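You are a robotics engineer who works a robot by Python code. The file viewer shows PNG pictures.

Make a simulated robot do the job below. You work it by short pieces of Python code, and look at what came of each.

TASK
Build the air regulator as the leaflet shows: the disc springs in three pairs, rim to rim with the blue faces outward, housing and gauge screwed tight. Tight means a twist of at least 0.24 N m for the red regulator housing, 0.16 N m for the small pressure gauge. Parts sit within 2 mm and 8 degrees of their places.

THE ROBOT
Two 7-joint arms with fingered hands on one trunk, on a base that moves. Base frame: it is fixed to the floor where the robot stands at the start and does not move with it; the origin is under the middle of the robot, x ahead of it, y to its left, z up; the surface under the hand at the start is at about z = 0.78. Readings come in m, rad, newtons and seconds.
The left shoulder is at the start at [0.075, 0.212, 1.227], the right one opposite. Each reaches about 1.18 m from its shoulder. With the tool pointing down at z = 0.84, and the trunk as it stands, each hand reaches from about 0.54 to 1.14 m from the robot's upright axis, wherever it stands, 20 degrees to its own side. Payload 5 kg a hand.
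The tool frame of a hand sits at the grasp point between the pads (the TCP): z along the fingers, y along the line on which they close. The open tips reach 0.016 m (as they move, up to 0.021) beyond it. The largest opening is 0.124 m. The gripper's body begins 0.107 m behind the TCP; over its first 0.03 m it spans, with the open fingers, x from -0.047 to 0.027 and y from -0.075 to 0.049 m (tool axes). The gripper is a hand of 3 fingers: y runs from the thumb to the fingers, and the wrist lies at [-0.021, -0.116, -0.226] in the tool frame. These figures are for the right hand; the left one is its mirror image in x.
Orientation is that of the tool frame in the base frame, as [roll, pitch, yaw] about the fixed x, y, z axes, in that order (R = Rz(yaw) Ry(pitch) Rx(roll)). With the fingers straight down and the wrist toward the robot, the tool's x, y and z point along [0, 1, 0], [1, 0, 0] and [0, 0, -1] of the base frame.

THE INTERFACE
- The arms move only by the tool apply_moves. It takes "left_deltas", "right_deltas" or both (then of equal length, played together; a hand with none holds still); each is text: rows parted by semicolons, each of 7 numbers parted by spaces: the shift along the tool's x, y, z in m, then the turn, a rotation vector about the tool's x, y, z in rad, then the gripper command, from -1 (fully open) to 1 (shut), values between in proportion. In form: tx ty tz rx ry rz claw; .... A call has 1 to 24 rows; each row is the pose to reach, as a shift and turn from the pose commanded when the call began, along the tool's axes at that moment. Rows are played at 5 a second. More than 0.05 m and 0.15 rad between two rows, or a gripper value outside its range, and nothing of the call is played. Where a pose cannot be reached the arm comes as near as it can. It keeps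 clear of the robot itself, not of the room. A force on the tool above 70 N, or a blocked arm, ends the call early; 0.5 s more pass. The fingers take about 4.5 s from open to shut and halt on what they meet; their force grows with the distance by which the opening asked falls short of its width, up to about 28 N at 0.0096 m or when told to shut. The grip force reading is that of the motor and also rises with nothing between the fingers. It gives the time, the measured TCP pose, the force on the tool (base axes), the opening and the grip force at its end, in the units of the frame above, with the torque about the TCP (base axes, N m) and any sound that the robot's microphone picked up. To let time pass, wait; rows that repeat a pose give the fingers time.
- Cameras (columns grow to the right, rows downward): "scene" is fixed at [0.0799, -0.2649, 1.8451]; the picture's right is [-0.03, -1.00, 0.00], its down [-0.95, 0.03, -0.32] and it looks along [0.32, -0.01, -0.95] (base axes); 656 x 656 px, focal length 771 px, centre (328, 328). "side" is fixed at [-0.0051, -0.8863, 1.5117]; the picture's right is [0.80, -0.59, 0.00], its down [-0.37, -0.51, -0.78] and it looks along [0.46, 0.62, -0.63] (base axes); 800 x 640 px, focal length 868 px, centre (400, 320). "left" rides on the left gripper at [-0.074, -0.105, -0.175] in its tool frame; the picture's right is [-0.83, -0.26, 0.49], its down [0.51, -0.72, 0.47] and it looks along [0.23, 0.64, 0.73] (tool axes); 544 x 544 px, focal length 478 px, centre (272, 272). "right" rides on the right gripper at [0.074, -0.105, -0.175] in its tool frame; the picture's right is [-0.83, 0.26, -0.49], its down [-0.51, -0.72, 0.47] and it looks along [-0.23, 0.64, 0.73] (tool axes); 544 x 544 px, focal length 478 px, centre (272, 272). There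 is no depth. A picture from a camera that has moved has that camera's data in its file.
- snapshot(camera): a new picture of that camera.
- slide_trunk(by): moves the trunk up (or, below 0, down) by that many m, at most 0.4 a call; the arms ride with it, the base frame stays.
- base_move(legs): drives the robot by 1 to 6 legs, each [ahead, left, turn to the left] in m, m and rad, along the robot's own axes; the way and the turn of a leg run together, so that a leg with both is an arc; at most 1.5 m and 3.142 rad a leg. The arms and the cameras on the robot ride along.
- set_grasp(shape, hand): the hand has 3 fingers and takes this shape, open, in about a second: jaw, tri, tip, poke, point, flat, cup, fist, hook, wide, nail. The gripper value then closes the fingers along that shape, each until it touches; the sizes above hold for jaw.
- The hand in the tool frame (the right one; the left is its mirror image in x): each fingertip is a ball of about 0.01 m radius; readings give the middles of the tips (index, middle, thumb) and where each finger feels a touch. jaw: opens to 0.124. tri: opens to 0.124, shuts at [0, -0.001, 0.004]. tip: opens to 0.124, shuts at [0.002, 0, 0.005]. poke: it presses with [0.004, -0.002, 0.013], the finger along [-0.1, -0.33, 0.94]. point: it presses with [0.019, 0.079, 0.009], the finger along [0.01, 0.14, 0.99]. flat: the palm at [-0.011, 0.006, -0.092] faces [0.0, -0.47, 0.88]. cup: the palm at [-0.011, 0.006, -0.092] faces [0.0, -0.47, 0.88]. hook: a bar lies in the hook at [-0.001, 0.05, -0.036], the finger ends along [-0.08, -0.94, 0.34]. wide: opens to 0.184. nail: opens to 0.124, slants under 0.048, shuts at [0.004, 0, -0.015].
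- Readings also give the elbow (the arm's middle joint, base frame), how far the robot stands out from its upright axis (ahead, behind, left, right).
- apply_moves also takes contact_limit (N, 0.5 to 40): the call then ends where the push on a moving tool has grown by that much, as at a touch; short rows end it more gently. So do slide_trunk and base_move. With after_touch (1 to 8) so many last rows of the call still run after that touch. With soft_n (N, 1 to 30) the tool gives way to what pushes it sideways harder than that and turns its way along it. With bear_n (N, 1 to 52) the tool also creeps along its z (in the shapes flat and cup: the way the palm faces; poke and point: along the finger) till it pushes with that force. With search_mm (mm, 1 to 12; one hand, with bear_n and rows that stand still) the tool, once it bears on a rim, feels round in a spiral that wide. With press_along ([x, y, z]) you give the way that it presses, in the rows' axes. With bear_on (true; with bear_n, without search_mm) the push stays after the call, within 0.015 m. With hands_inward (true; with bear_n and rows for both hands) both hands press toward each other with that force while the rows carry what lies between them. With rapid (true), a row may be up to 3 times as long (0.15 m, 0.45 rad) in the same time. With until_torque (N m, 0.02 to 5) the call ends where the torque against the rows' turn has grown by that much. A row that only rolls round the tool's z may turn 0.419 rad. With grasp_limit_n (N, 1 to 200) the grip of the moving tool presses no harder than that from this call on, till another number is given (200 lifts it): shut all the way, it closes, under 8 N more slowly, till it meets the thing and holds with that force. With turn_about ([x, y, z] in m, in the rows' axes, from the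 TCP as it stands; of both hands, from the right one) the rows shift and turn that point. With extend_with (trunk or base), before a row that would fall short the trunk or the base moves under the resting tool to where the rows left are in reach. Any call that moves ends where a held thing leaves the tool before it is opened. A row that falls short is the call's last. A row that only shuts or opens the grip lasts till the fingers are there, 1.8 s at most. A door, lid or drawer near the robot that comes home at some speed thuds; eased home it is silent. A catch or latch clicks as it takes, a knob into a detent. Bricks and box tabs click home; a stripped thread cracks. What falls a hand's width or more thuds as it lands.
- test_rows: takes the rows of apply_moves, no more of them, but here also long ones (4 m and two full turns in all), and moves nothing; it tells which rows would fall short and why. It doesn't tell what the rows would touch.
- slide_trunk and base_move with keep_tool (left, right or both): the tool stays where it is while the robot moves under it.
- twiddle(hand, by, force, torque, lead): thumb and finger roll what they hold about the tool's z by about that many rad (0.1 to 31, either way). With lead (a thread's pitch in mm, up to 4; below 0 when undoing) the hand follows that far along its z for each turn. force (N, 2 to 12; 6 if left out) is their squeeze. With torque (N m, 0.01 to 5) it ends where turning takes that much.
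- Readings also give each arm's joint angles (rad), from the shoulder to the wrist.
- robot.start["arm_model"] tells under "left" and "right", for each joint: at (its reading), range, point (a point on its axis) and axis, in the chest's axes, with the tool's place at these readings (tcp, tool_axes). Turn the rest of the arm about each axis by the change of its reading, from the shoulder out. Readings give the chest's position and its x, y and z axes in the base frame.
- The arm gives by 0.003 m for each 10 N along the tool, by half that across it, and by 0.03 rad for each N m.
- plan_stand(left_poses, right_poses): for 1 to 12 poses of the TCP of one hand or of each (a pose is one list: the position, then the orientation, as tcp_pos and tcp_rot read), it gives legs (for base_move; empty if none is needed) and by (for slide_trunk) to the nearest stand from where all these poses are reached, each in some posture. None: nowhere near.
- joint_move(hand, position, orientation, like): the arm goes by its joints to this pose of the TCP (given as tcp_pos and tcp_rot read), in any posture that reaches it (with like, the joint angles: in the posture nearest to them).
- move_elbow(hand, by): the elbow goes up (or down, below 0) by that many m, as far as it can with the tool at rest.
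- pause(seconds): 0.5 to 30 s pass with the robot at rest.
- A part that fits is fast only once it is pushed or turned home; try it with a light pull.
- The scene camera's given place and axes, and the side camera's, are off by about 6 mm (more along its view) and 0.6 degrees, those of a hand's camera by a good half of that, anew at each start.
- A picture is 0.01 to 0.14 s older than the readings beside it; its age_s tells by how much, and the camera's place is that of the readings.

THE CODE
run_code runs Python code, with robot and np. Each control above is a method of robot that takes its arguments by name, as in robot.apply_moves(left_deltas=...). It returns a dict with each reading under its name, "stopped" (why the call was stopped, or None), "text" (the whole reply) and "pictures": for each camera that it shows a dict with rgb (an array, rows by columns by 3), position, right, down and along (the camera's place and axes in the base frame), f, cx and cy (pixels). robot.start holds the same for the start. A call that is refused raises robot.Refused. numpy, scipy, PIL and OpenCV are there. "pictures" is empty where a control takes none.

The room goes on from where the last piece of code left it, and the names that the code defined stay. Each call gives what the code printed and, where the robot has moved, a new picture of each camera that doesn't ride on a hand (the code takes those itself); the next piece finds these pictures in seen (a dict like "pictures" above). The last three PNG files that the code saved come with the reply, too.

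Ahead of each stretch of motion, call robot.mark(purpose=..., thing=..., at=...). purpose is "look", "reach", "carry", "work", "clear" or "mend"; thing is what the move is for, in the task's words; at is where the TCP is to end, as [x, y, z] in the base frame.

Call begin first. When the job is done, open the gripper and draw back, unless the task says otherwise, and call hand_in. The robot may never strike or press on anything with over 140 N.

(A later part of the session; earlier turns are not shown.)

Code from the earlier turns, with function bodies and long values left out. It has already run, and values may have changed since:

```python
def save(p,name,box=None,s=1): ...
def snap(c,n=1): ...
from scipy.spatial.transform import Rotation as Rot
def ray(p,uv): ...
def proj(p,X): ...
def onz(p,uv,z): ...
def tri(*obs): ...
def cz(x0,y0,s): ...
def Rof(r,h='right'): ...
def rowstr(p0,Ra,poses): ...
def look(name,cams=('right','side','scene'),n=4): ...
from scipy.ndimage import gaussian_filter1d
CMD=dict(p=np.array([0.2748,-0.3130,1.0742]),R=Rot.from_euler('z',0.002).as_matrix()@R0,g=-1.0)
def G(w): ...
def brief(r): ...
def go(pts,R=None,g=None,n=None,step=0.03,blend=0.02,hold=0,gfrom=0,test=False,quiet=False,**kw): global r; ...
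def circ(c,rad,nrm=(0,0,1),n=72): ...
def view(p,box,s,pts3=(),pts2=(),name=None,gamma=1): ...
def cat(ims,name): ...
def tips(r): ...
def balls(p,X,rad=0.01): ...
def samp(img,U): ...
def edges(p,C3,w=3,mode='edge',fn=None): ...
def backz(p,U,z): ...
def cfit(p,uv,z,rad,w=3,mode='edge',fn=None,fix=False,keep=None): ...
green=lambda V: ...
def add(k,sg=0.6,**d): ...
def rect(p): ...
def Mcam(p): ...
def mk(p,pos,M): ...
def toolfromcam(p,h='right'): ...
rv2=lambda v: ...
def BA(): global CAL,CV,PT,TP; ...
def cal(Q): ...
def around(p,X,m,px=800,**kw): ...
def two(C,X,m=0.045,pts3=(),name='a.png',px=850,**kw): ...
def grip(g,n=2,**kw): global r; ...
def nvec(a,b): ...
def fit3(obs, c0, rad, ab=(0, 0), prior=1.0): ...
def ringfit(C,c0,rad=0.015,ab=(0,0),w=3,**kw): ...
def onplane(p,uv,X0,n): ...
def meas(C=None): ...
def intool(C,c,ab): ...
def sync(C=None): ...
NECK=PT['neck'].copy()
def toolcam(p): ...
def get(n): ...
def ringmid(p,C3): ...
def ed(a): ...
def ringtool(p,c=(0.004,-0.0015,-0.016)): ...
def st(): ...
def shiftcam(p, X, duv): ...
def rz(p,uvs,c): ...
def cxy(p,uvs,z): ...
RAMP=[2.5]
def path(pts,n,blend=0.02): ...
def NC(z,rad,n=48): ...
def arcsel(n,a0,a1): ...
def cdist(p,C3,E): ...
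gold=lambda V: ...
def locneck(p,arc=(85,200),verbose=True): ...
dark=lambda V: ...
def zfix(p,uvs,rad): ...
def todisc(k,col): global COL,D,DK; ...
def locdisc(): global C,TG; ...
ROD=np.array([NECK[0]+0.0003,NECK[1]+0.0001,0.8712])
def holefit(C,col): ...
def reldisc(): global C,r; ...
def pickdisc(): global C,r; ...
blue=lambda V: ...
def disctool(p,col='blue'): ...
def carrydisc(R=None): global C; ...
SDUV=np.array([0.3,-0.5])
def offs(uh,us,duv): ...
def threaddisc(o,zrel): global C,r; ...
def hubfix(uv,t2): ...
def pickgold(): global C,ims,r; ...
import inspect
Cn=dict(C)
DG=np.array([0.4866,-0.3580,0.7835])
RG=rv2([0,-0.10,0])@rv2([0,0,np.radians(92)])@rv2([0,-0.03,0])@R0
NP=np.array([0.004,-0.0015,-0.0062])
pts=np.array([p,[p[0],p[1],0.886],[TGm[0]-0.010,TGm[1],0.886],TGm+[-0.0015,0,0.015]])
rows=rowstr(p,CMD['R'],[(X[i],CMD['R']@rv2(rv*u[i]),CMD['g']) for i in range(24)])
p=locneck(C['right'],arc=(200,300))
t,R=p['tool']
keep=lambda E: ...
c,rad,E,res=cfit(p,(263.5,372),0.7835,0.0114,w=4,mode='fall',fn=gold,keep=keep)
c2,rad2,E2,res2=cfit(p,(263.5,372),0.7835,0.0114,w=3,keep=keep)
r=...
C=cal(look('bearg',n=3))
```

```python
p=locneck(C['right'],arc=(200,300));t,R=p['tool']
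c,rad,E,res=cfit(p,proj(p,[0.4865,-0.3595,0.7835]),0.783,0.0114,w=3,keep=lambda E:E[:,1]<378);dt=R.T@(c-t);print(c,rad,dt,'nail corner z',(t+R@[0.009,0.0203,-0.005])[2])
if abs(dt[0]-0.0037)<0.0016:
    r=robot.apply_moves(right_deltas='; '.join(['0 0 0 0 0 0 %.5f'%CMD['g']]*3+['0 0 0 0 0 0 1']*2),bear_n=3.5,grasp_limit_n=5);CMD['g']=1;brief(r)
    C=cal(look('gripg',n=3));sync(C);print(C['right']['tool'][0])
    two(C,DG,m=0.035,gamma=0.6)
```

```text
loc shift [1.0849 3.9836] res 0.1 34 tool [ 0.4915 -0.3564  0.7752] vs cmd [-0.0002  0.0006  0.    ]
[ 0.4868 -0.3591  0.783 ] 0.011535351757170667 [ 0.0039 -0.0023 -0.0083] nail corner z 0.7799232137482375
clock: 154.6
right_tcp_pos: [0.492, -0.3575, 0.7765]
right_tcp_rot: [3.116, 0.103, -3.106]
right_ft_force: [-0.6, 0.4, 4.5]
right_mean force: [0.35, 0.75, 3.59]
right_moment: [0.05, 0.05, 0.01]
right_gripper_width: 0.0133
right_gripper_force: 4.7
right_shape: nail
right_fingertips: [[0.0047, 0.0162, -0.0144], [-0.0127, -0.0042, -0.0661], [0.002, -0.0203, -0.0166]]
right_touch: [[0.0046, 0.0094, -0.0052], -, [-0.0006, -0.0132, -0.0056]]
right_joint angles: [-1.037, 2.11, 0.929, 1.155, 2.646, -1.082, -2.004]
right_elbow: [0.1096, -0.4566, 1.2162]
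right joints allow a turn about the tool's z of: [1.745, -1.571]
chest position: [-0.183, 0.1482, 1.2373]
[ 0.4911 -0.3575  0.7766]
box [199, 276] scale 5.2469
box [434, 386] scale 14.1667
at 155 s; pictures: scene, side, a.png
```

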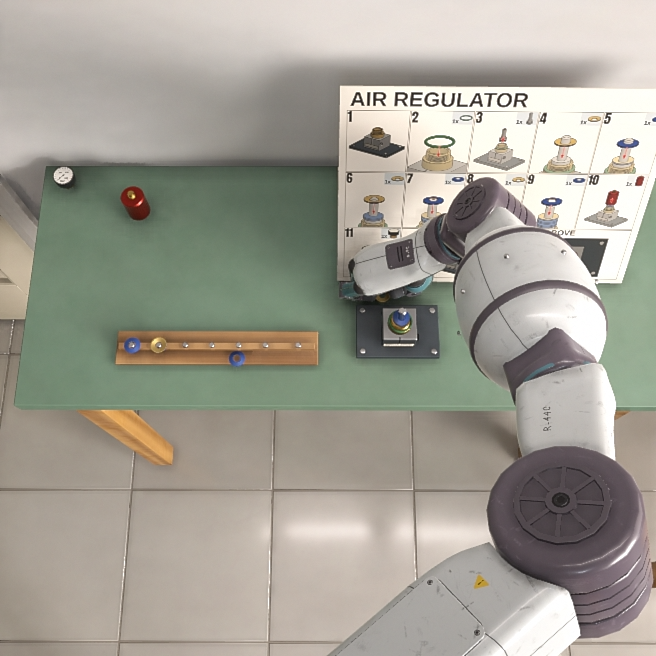

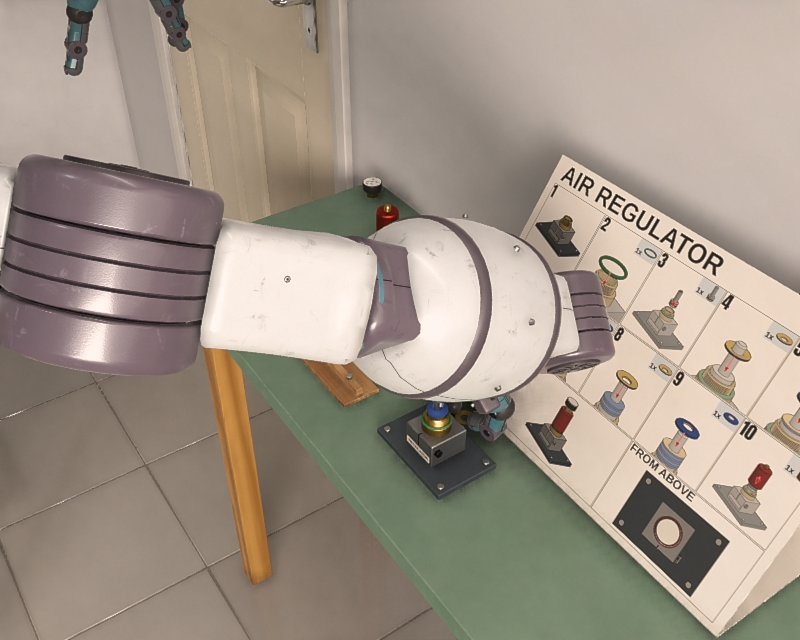

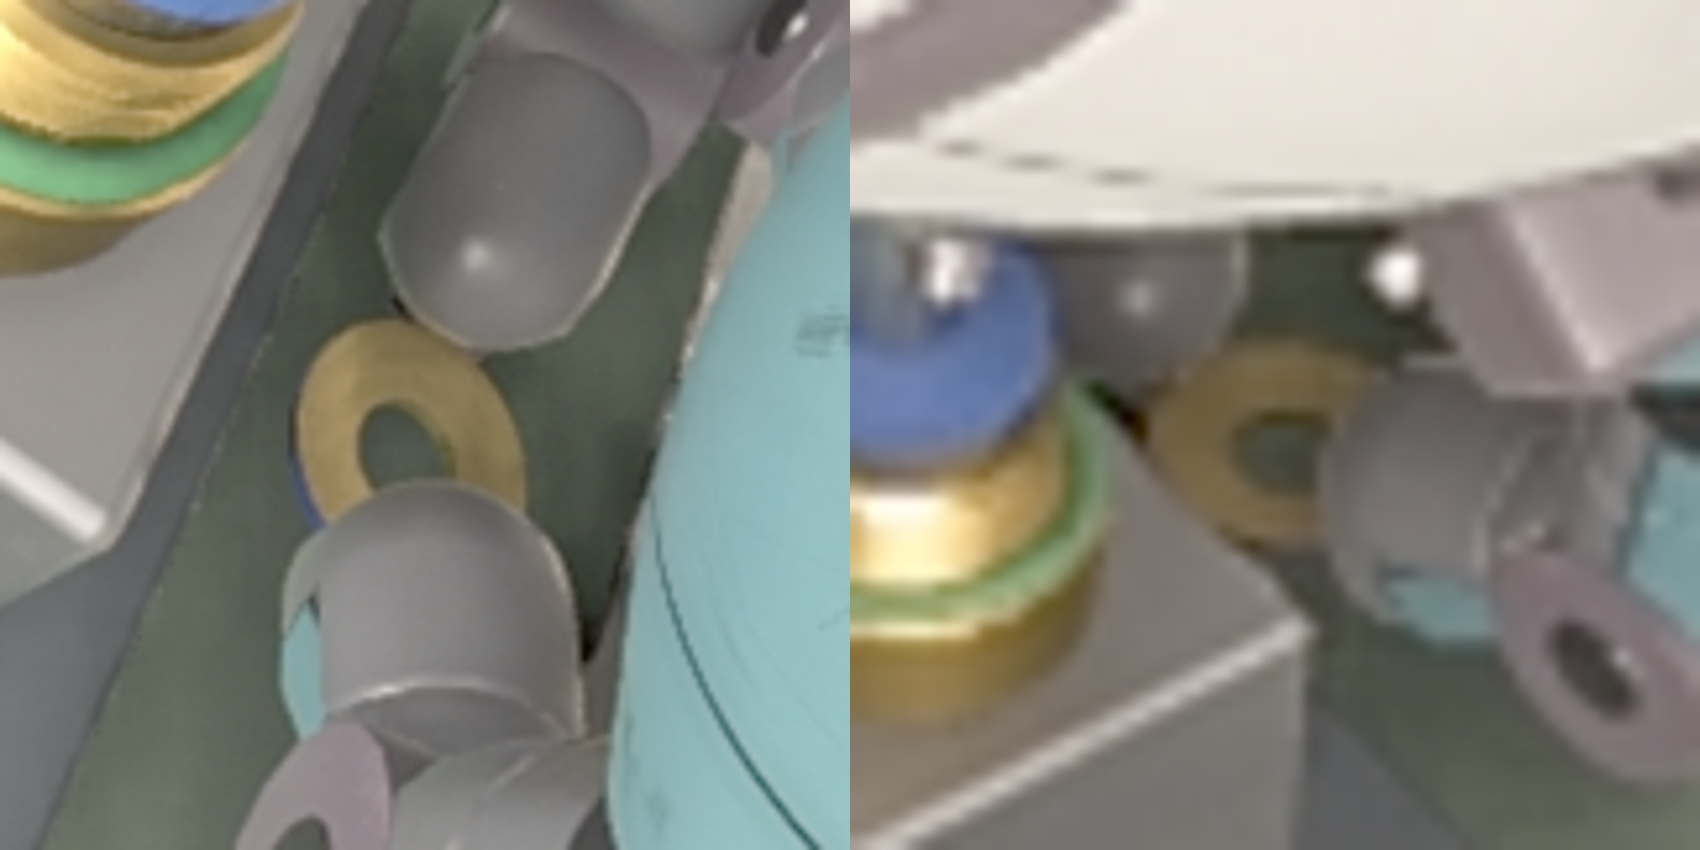

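```python
ims=[C['right']]
go([CMD['p']+[-0.0004,0,0.005]],n=4,quiet=True);st();print(r['right_ft_force'])
C=cal(look('liftg',n=3));ims.append(C['right']);print(C['right']['tool'][0])
if r['stopped']: sync(C)
cat([view(q,(230,290,320,400),7,gamma=0.6) for q in ims]+[around(C['side'],DG,0.035,770,gamma=0.6)],'a.png')
```

```text
cmd [ 0.4911 -0.3575  0.7815] meas-cmd [-0.0005 -0.0002 -0.0021]
155.6 0.0125 4.9 [[0.0047, 0.0162, -0.0144], [-0.0128, -0.0044, -0.0679], [0.0032, -0.0217, -0.0161]] [[0.0027, 0.0085, -0.0059], None, [0.0009, -0.0126, -0.0054]] None None
[0.5, 0.4, 0.5]
[ 0.4917 -0.3569  0.78  ]
box [434, 386] scale 12.8333
at 156 s; pictures: scene, side
```

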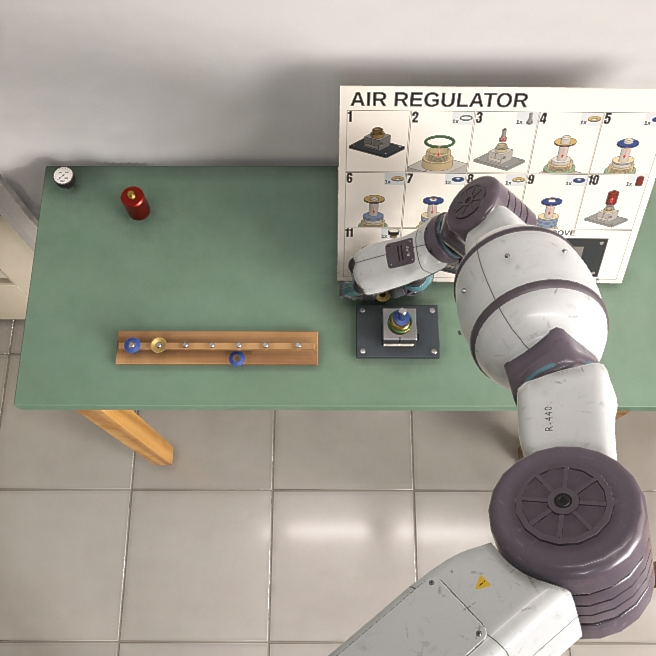

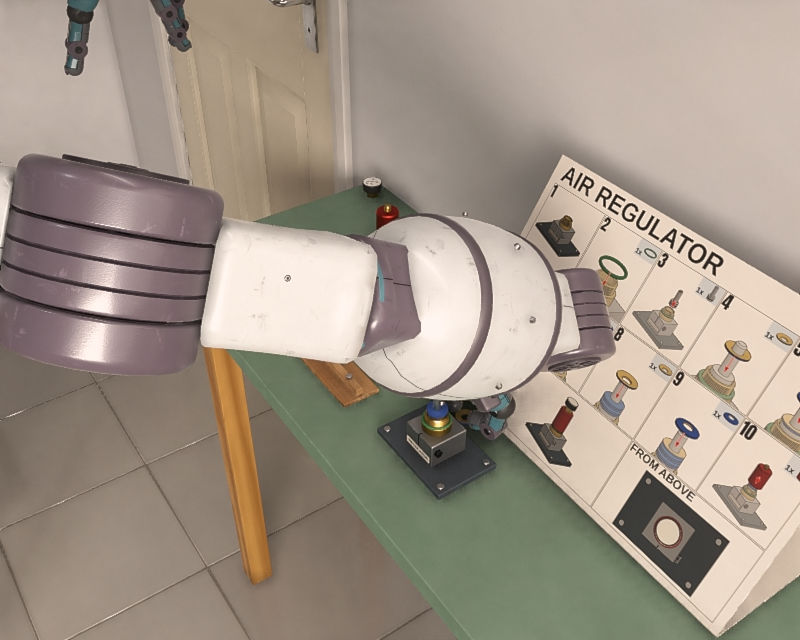

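View /workdir/runs/start0/a.png

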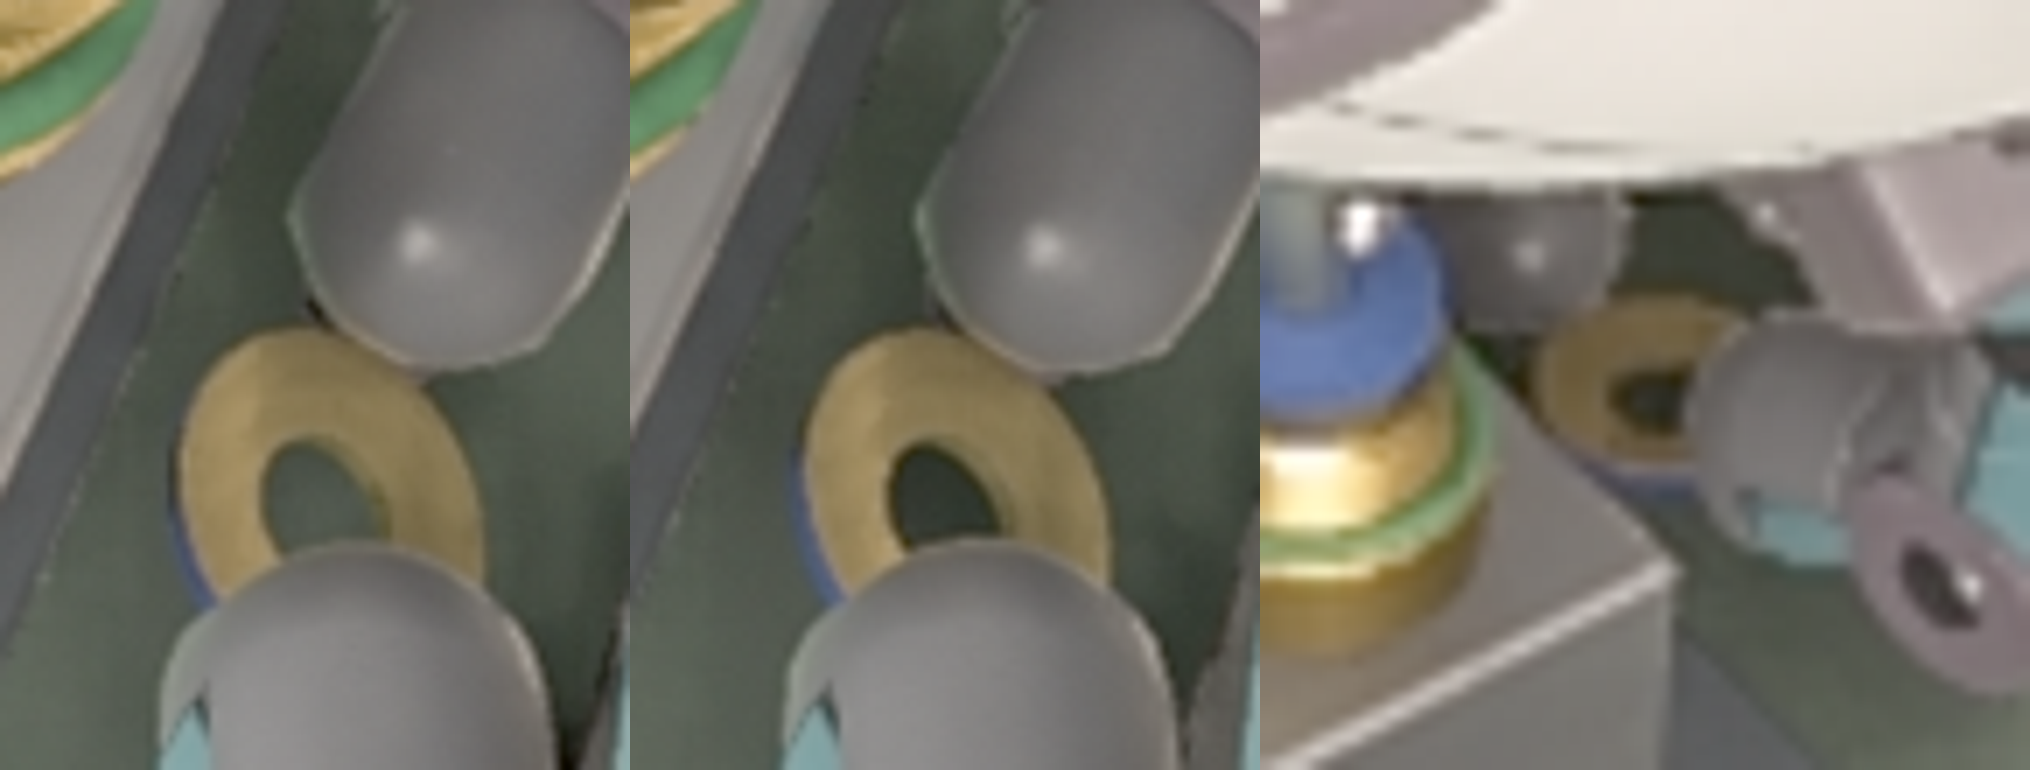

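```python
def discfit(p,c0,ab0,rad,arcs,mode='edge',fn=None):
    p=toolcam(p);c=np.array(c0,float);ab=np.array(ab0,float)
    for w in(3,1.8,1.3):
        E,s,ok=edges(p,circ(c,rad,nvec(*ab),120),w,mode=mode,fn=fn);m=np.zeros(120,bool)
        for a in arcs:m|=arcsel(120,*a)
        ok&=m;c,ab,e=fit3([(p,E[ok])],c,rad,ab)
    return p,c,ab,e,E[ok]
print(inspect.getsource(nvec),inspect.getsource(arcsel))
ims=[]
for n in['bearg','gripg','liftg']:
    q=get(n)['pics']['right'];R=cal({'right':q})['right']['tool'][1]
    p,c,ab,e,E=discfit(q,[0.0039,-0.0023,-0.008],(0.1,-0.03),0.0120,[(345,65),(125,205)],mode='fall',fn=gold)
    print(n,c,ab,e,'level would be',-R.T@[0,0,1])
    ims.append(view(p,(245,325,310,395),9,gamma=0.6,pts3=[circ(c,0.012,nvec(*ab),36)],pts2=[E]))
cat(ims,'b.png')
```

```text
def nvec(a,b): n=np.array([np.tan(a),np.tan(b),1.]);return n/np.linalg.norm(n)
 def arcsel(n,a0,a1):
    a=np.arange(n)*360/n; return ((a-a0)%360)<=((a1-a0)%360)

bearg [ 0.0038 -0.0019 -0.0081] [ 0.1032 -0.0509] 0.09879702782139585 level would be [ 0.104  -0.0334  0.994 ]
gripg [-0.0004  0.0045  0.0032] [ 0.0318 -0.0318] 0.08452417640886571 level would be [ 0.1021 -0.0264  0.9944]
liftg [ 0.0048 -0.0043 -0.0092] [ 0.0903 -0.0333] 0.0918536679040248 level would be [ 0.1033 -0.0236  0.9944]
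at 156 s; pictures: b.png
```

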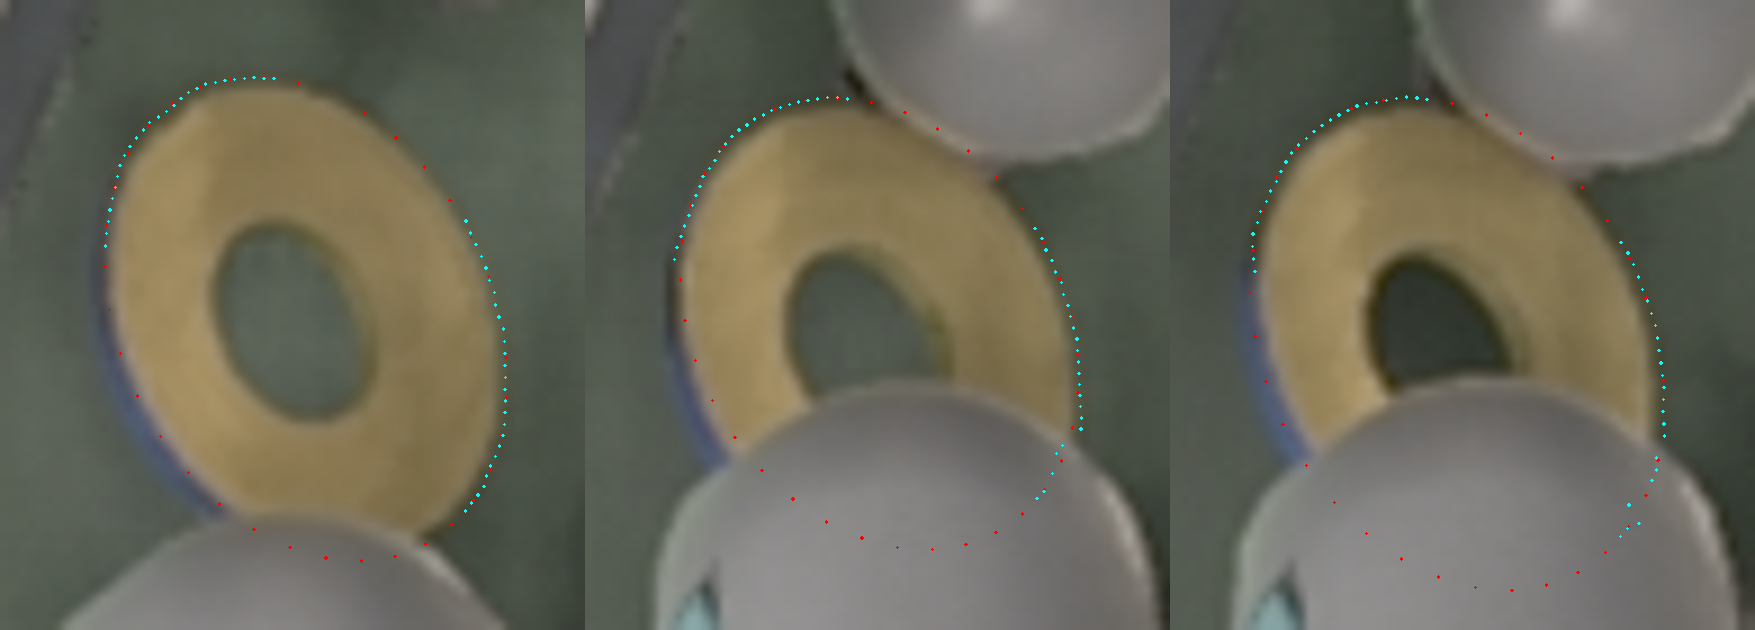

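```python
def arc(pts,R,n=24,i0=0,i1=None,blend=0.012,g=None,test=False,**kw):
    global r
    i1=n if i1 is None else i1;g=CMD['g'] if g is None else g
    p=CMD['p'].copy();pts=np.r_[[p],np.array(pts,float)]
    X,s=path(pts,n,blend);rv=Rot.from_matrix(CMD['R'].T@R).as_rotvec();u=np.clip((np.arange(1,n+1)-i0)/(i1-i0),0,1);u=0.6*u+0.4*(3*u*u-2*u**3)
    rows=rowstr(p,CMD['R'],[(X[i],CMD['R']@rv2(rv*u[i]),g) for i in range(n)])
    if test: print(np.c_[X,u*np.linalg.norm(rv)]);print(robot.test_rows(right_deltas=rows)['text']);return
    r=robot.apply_moves(right_deltas=rows,**kw);CMD.update(p=pts[-1].copy(),R=R,g=g);st()
RC=rv2([0,0,np.radians(-88)])@CMD['R']
HH=np.array([0.0039,-0.0027,-0.0075])
T=ROD+[0,0,0.0062]-RC@HH
robot.mark(purpose='carry',thing='disc spring, gold face up',at=(T-[0,0,0.012]).tolist())
p=CMD['p'];top=T[2]+0.014
RAMP[0]=4
arc([[p[0]-0.010,p[1],top],[T[0],T[1],top],T],RC,i0=5,i1=21)
RAMP[0]=2.5
C=cal(look('overg',n=4))
if r['stopped']: sync(C);two(C,CMD['p'],m=0.06,gamma=0.7)
else:
    C['right']=locneck(C['right']);t,R=C['right']['tool'];print(r['right_tcp_pos'],t+R@HH-ROD)
    two(C,ROD,m=0.022,pts3=[circ(t+R@HH,0.0114,n=36),circ(ROD,0.0034,n=24)],gamma=0.7,name='c.png')
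```

```text
160.7 0.0125 5.0 [[0.0047, 0.0162, -0.0144], [-0.0128, -0.0044, -0.0679], [0.003, -0.0198, -0.0161]] [[0.0016, 0.0088, -0.0057], None, [0.0006, -0.0129, -0.0062]] None None
loc shift [0.6194 0.2816] res 0.01 38 tool [ 0.432  -0.3821  0.8693] vs cmd [ 0.0002  0.0008 -0.0011]
[0.4328, -0.3824, 0.8686] [0.0003 0.0007 0.0051]
box [222, 316] scale 8.5
box [417, 371] scale 20.2381
at 161 s; pictures: scene, side, c.png
```

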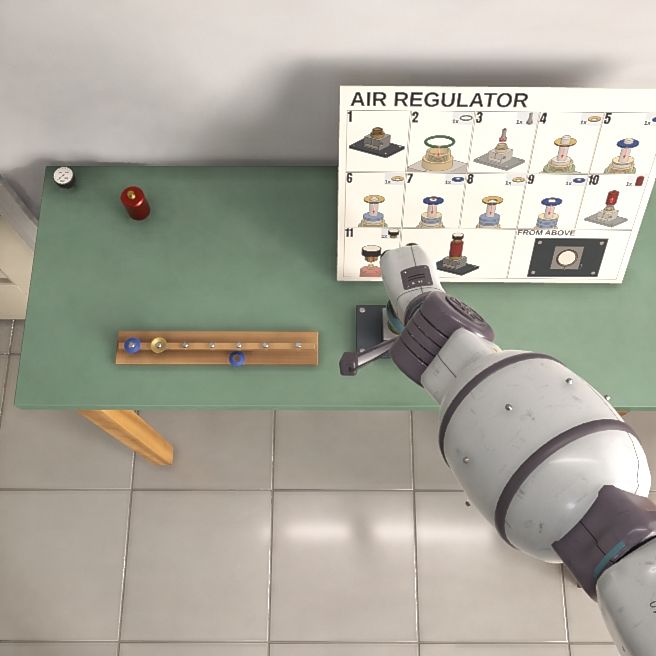

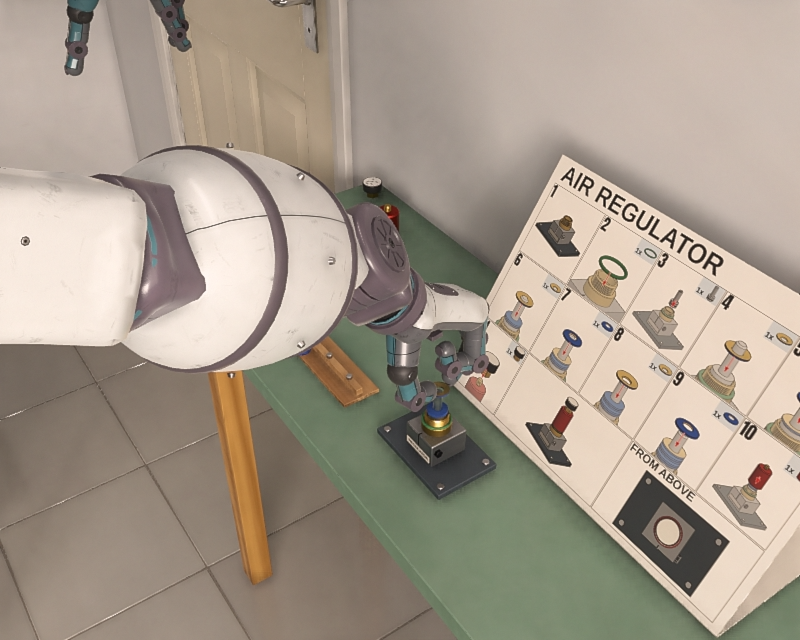

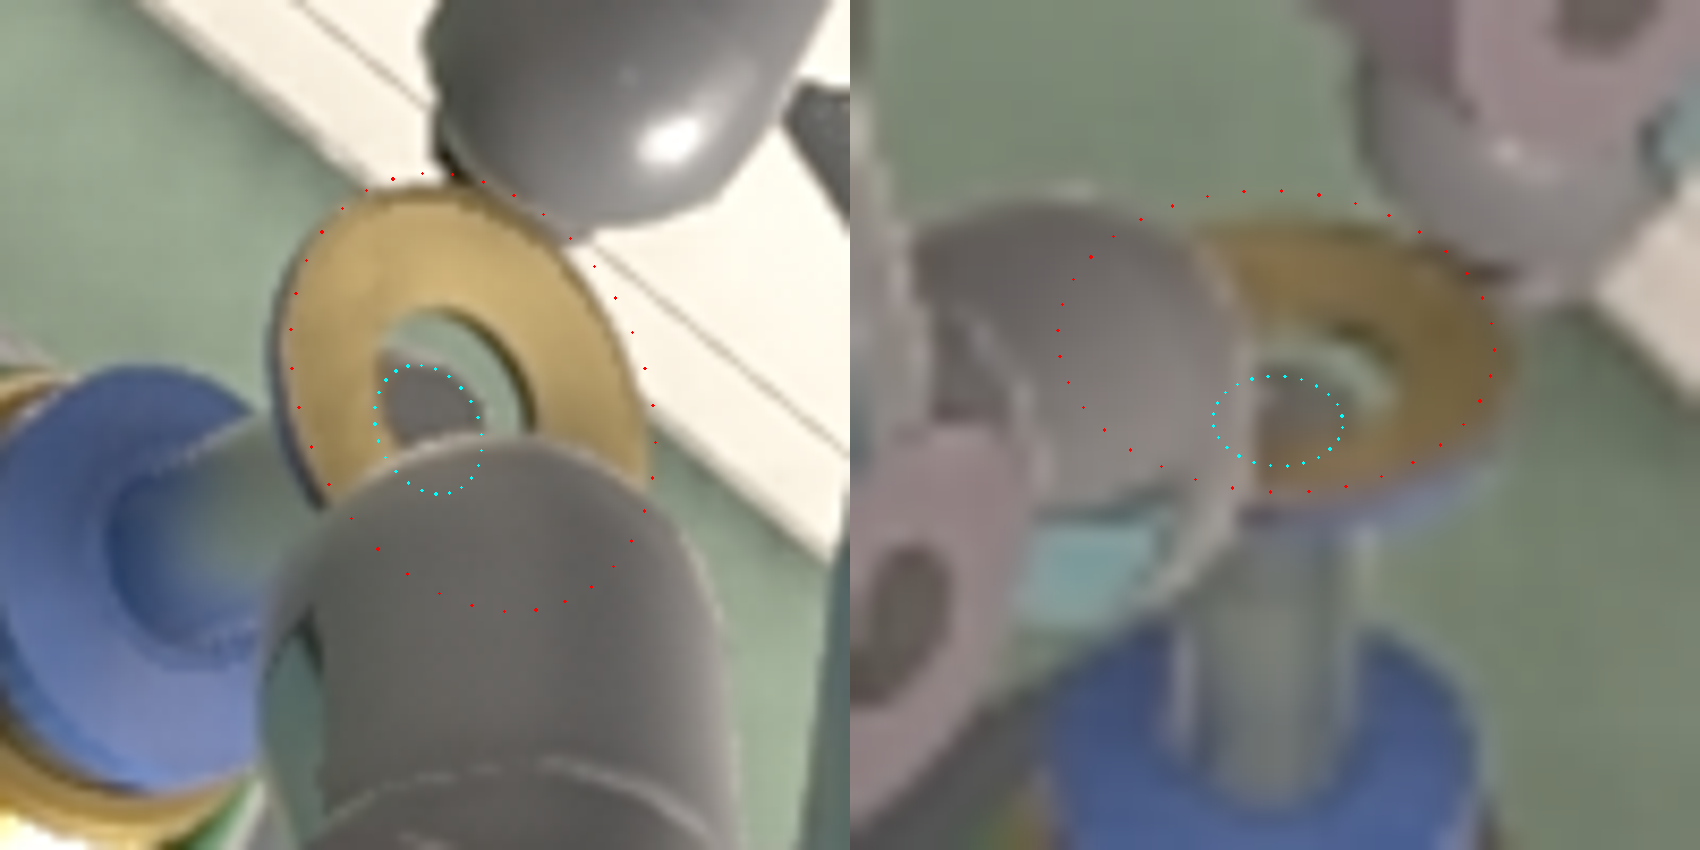

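```python
def refine(p,U,N,w=2):
    t=np.arange(-w-2,w+2.01,0.1);V=samp(np.asarray(p['rgb'],float),U[:,None]+N[:,None]*t[None,:,None])
    sc=np.linalg.norm(gaussian_filter1d(V,5,axis=1,order=1),axis=2);sc[:,np.abs(t)>w]=-1;return U+N*t[sc.argmax(1)][:,None]
ra=cz(222,316,8.5);sa=cz(417-850/20.2381,371,20.2381)
Eh=np.array([ra(*u) for u in[(283,380),(285,310),(305,255),(350,208),(420,196),(570,265),(605,320),(632,385),(646,450),(300,455),(318,492)]])
Es=np.array([sa(*u) for u in[(1210,230),(1290,218),(1360,226),(1490,305),(1516,360),(1500,425),(1440,470),(1360,497),(1290,503)]])
c,ab,e=fit3([(C['right'],Eh),(C['side'],Es)],t+R@HH,0.0113);print(c-ROD,np.degrees(ab),e,SDUV)
Hh=np.array([ra(*u) for u in[(376,385),(383,340),(410,314),(445,306),(485,326),(520,368),(537,420),(390,435)]])
Hs=np.array([sa(*u) for u in[(1270,325),(1320,322),(1370,338),(1398,385),(1385,425),(1330,452),(1280,452)]])
c2,ab2,e2=fit3([(C['right'],Hh),(C['side'],Hs)],c-[0,0,0.001],0.0052,ab,prior=0.01);print(c2-ROD,np.degrees(ab2),e2)
Q=cal(get('reld3')['pics']);Q['right']=locneck(Q['right'])
cat([around(Q['right'],ROD,0.012,560,pts3=[circ(ROD,0.0034,n=24)],gamma=0.7),around(Q['side'],ROD,0.012,560,pts3=[circ(ROD,0.0034,n=24)],gamma=0.7),around(Cn['right'],ROD,0.012,560,pts3=[circ(ROD,0.0034,n=24)],gamma=0.7)],'b.png')
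two(C,ROD,m=0.018,pts3=[circ(c,0.0113,nvec(*ab),36),circ(ROD,0.0034,n=24),circ(c2,0.0052,nvec(*ab),24)],gamma=0.7,name='c.png')
```

```text
[0.0004 0.0003 0.0036] [1.3194 1.6301] 0.15879928856086278 [ 0.3 -0.5]
[ 0.0011 -0.0001  0.0018] [1.6219 1.2915] 0.15836365075475997
loc shift [0.1381 0.6695] res 0.09 38 tool [ 0.4313 -0.3817  0.8457] vs cmd [-0.0004  0.0012 -0.0248]
box [273, 316] scale 9.3333
box [427, 381] scale 25.4545
box [270, 320] scale 9.6552
box [231, 325] scale 10.3659
box [421, 375] scale 25.0
at 161 s; pictures: b.png, c.png
```

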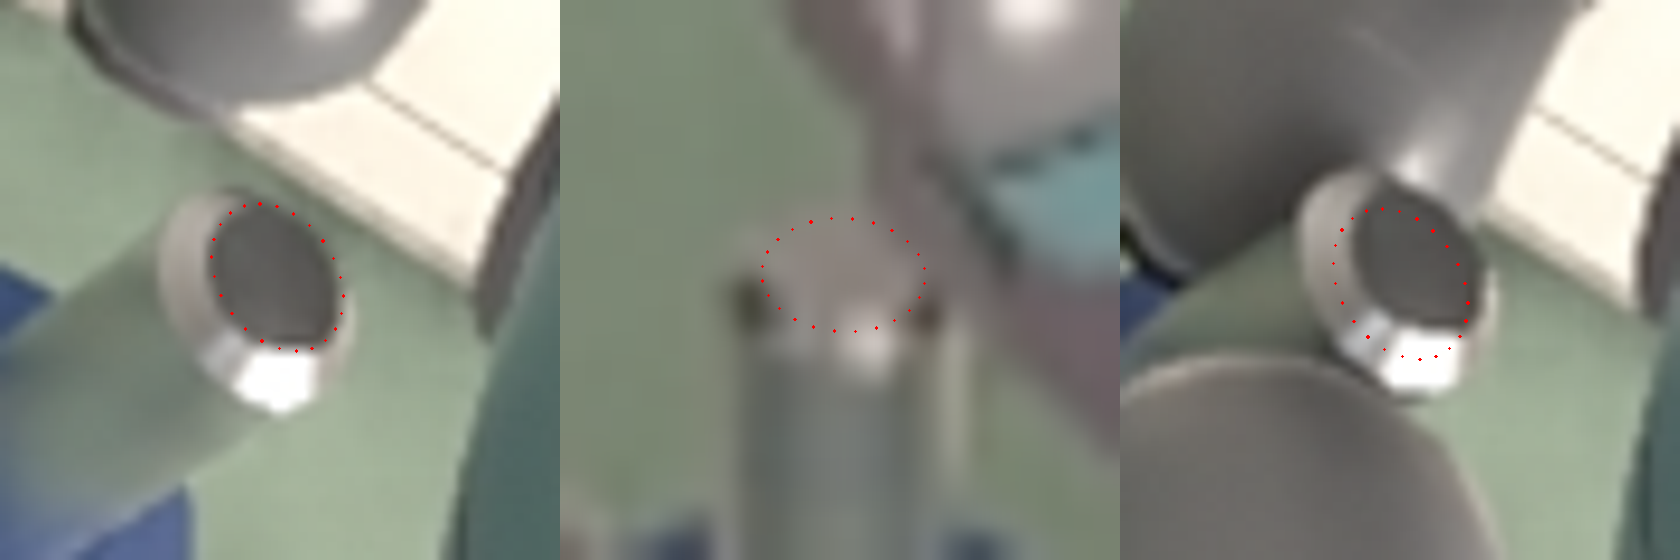

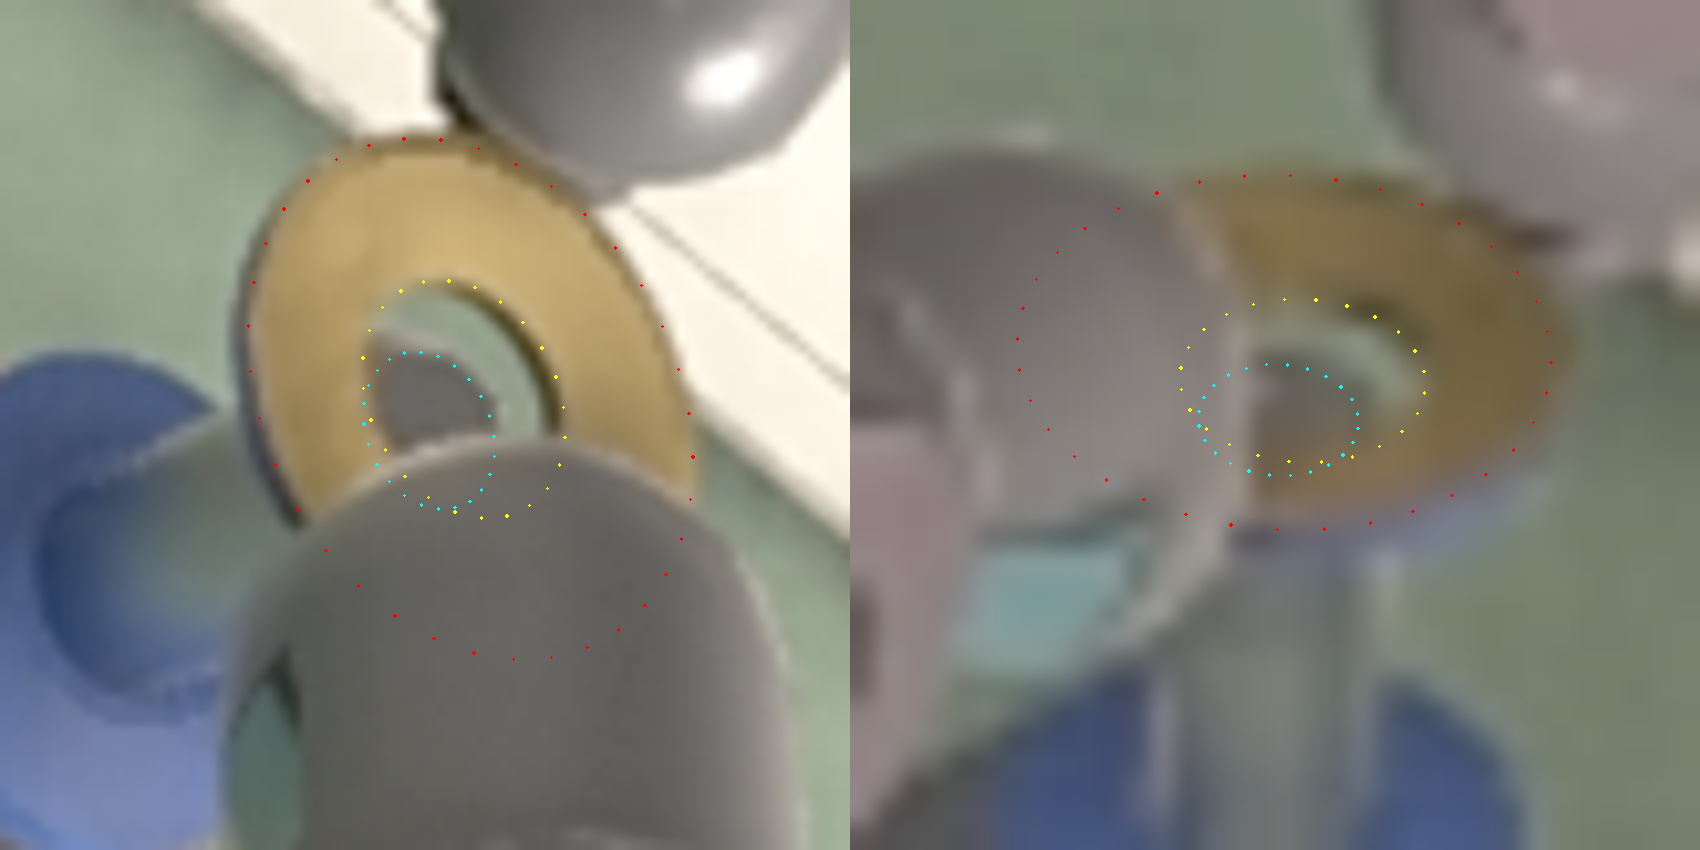

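```python
def lower(d,zs,name):
    global r,C
    p=CMD['p'].copy();d=np.array([d[0],d[1],0.])
    r=robot.apply_moves(right_deltas=rowstr(p,CMD['R'],[(p+d-[0,0,z],CMD['R'],CMD['g']) for z in zs]),contact_limit=2.0);CMD['p']=p+d-[0,0,zs[-1]];st();print(r['right_ft_force'],r['right_tcp_pos'],CMD['p'])
    C=cal(look(name,n=4));C['right']=locneck(C['right'])
    if r['stopped']: CMD['p'][2]=meas(C)[2]
    two(C,ROD-[0,0,0.004],m=0.022,gamma=0.7,pts3=[circ(ROD,0.0034,n=24)],name='c.png')
lower([-0.0007,0],[0.0001,0.0006,0.0015,0.0025,0.0035],'tipg')
```

```text
162.1 0.0125 5.0 [[0.0047, 0.0162, -0.0144], [-0.0128, -0.0044, -0.0679], [0.003, -0.0198, -0.0161]] [[0.0015, 0.0093, -0.0064], None, [0.0004, -0.0135, -0.0065]] None None
[0.1, -0.3, 0.6] [0.431, -0.3821, 0.8651] [ 0.431  -0.3829  0.8669]
loc shift [ 0.5999 -3.0334] res 0.09 38 tool [ 0.4311 -0.3825  0.8652] vs cmd [ 0.0001  0.0003 -0.0018]
box [223, 314] scale 8.5
box [417, 374] scale 20.2381
at 162 s; pictures: scene, side, c.png
```

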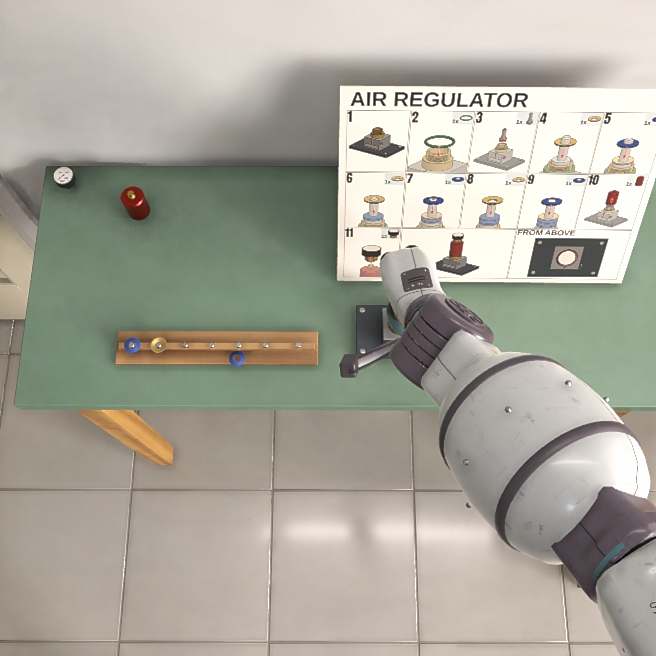

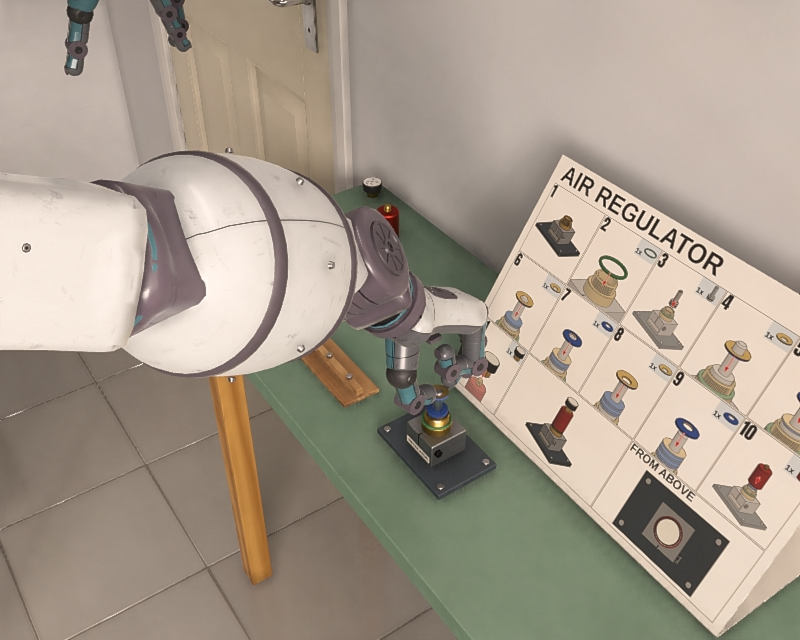

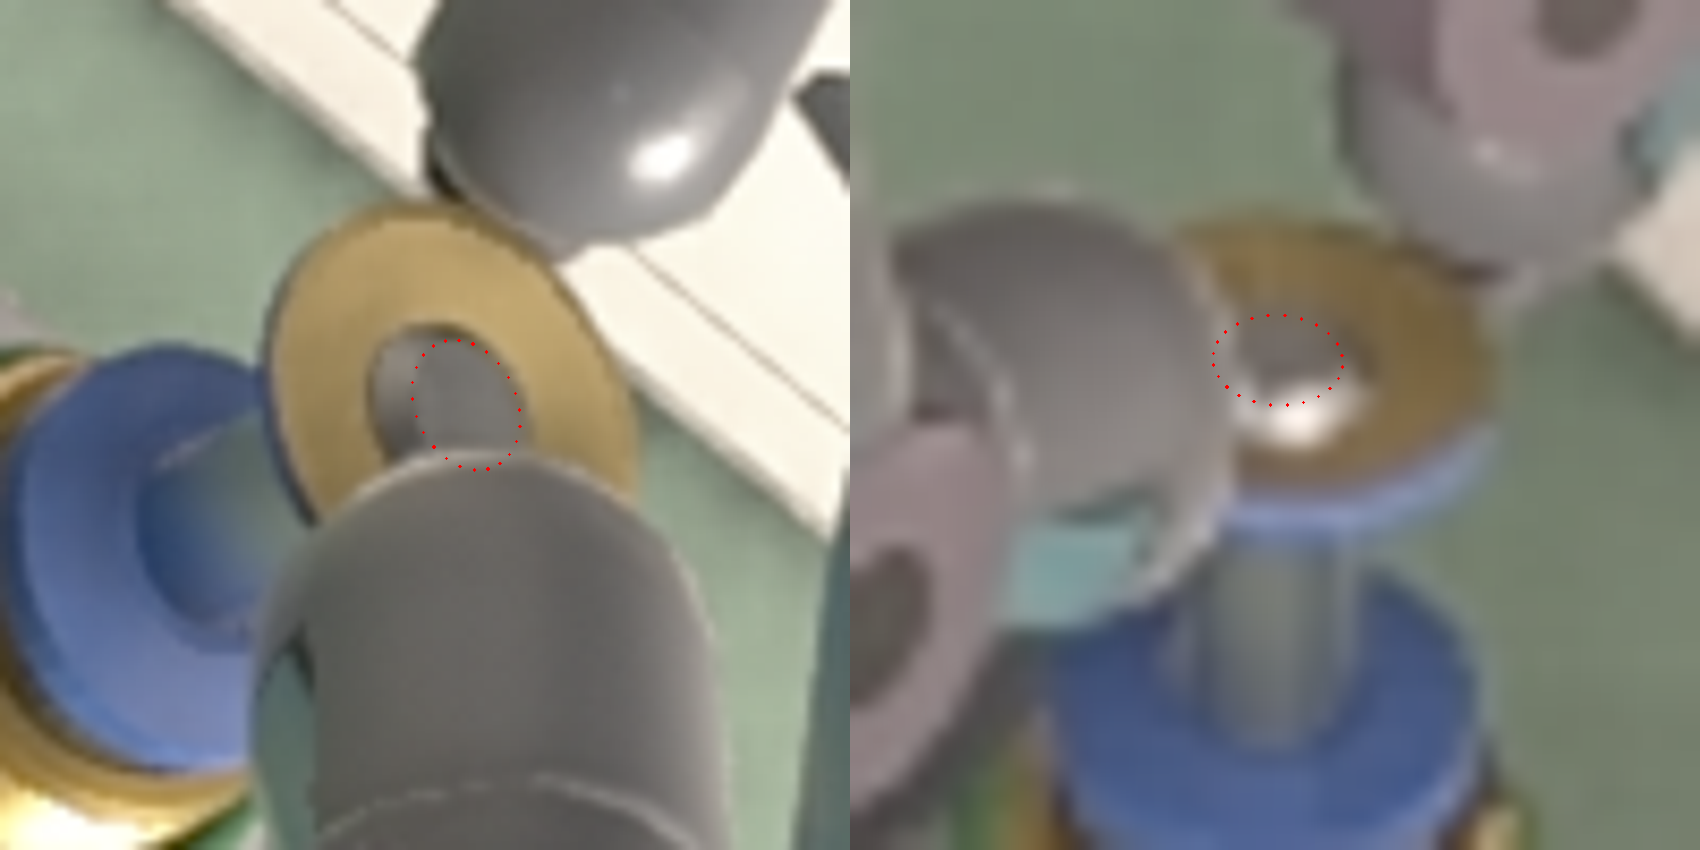

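```python
lower([0,-0.0003],[0.0006,0.0018,0.0035,0.0055,0.008,0.0105,0.012],'ong')
```

```text
164.0 0.0125 5.0 [[0.0047, 0.0162, -0.0144], [-0.0128, -0.0044, -0.0679], [0.003, -0.0217, -0.0156]] [[0.0011, 0.0091, -0.0069], None, [0.0011, -0.0133, -0.0062]] None None
[0.0, 0.1, -0.7] [0.4322, -0.3835, 0.8528] [ 0.431  -0.3832  0.8549]
loc shift [-0.6972  1.8416] res 0.01 38 tool [ 0.4318 -0.3834  0.8523] vs cmd [ 0.0007 -0.0002 -0.0026]
box [235, 302] scale 8.0189
box [417, 374] scale 20.2381
at 164 s; pictures: scene, side, c.png
```

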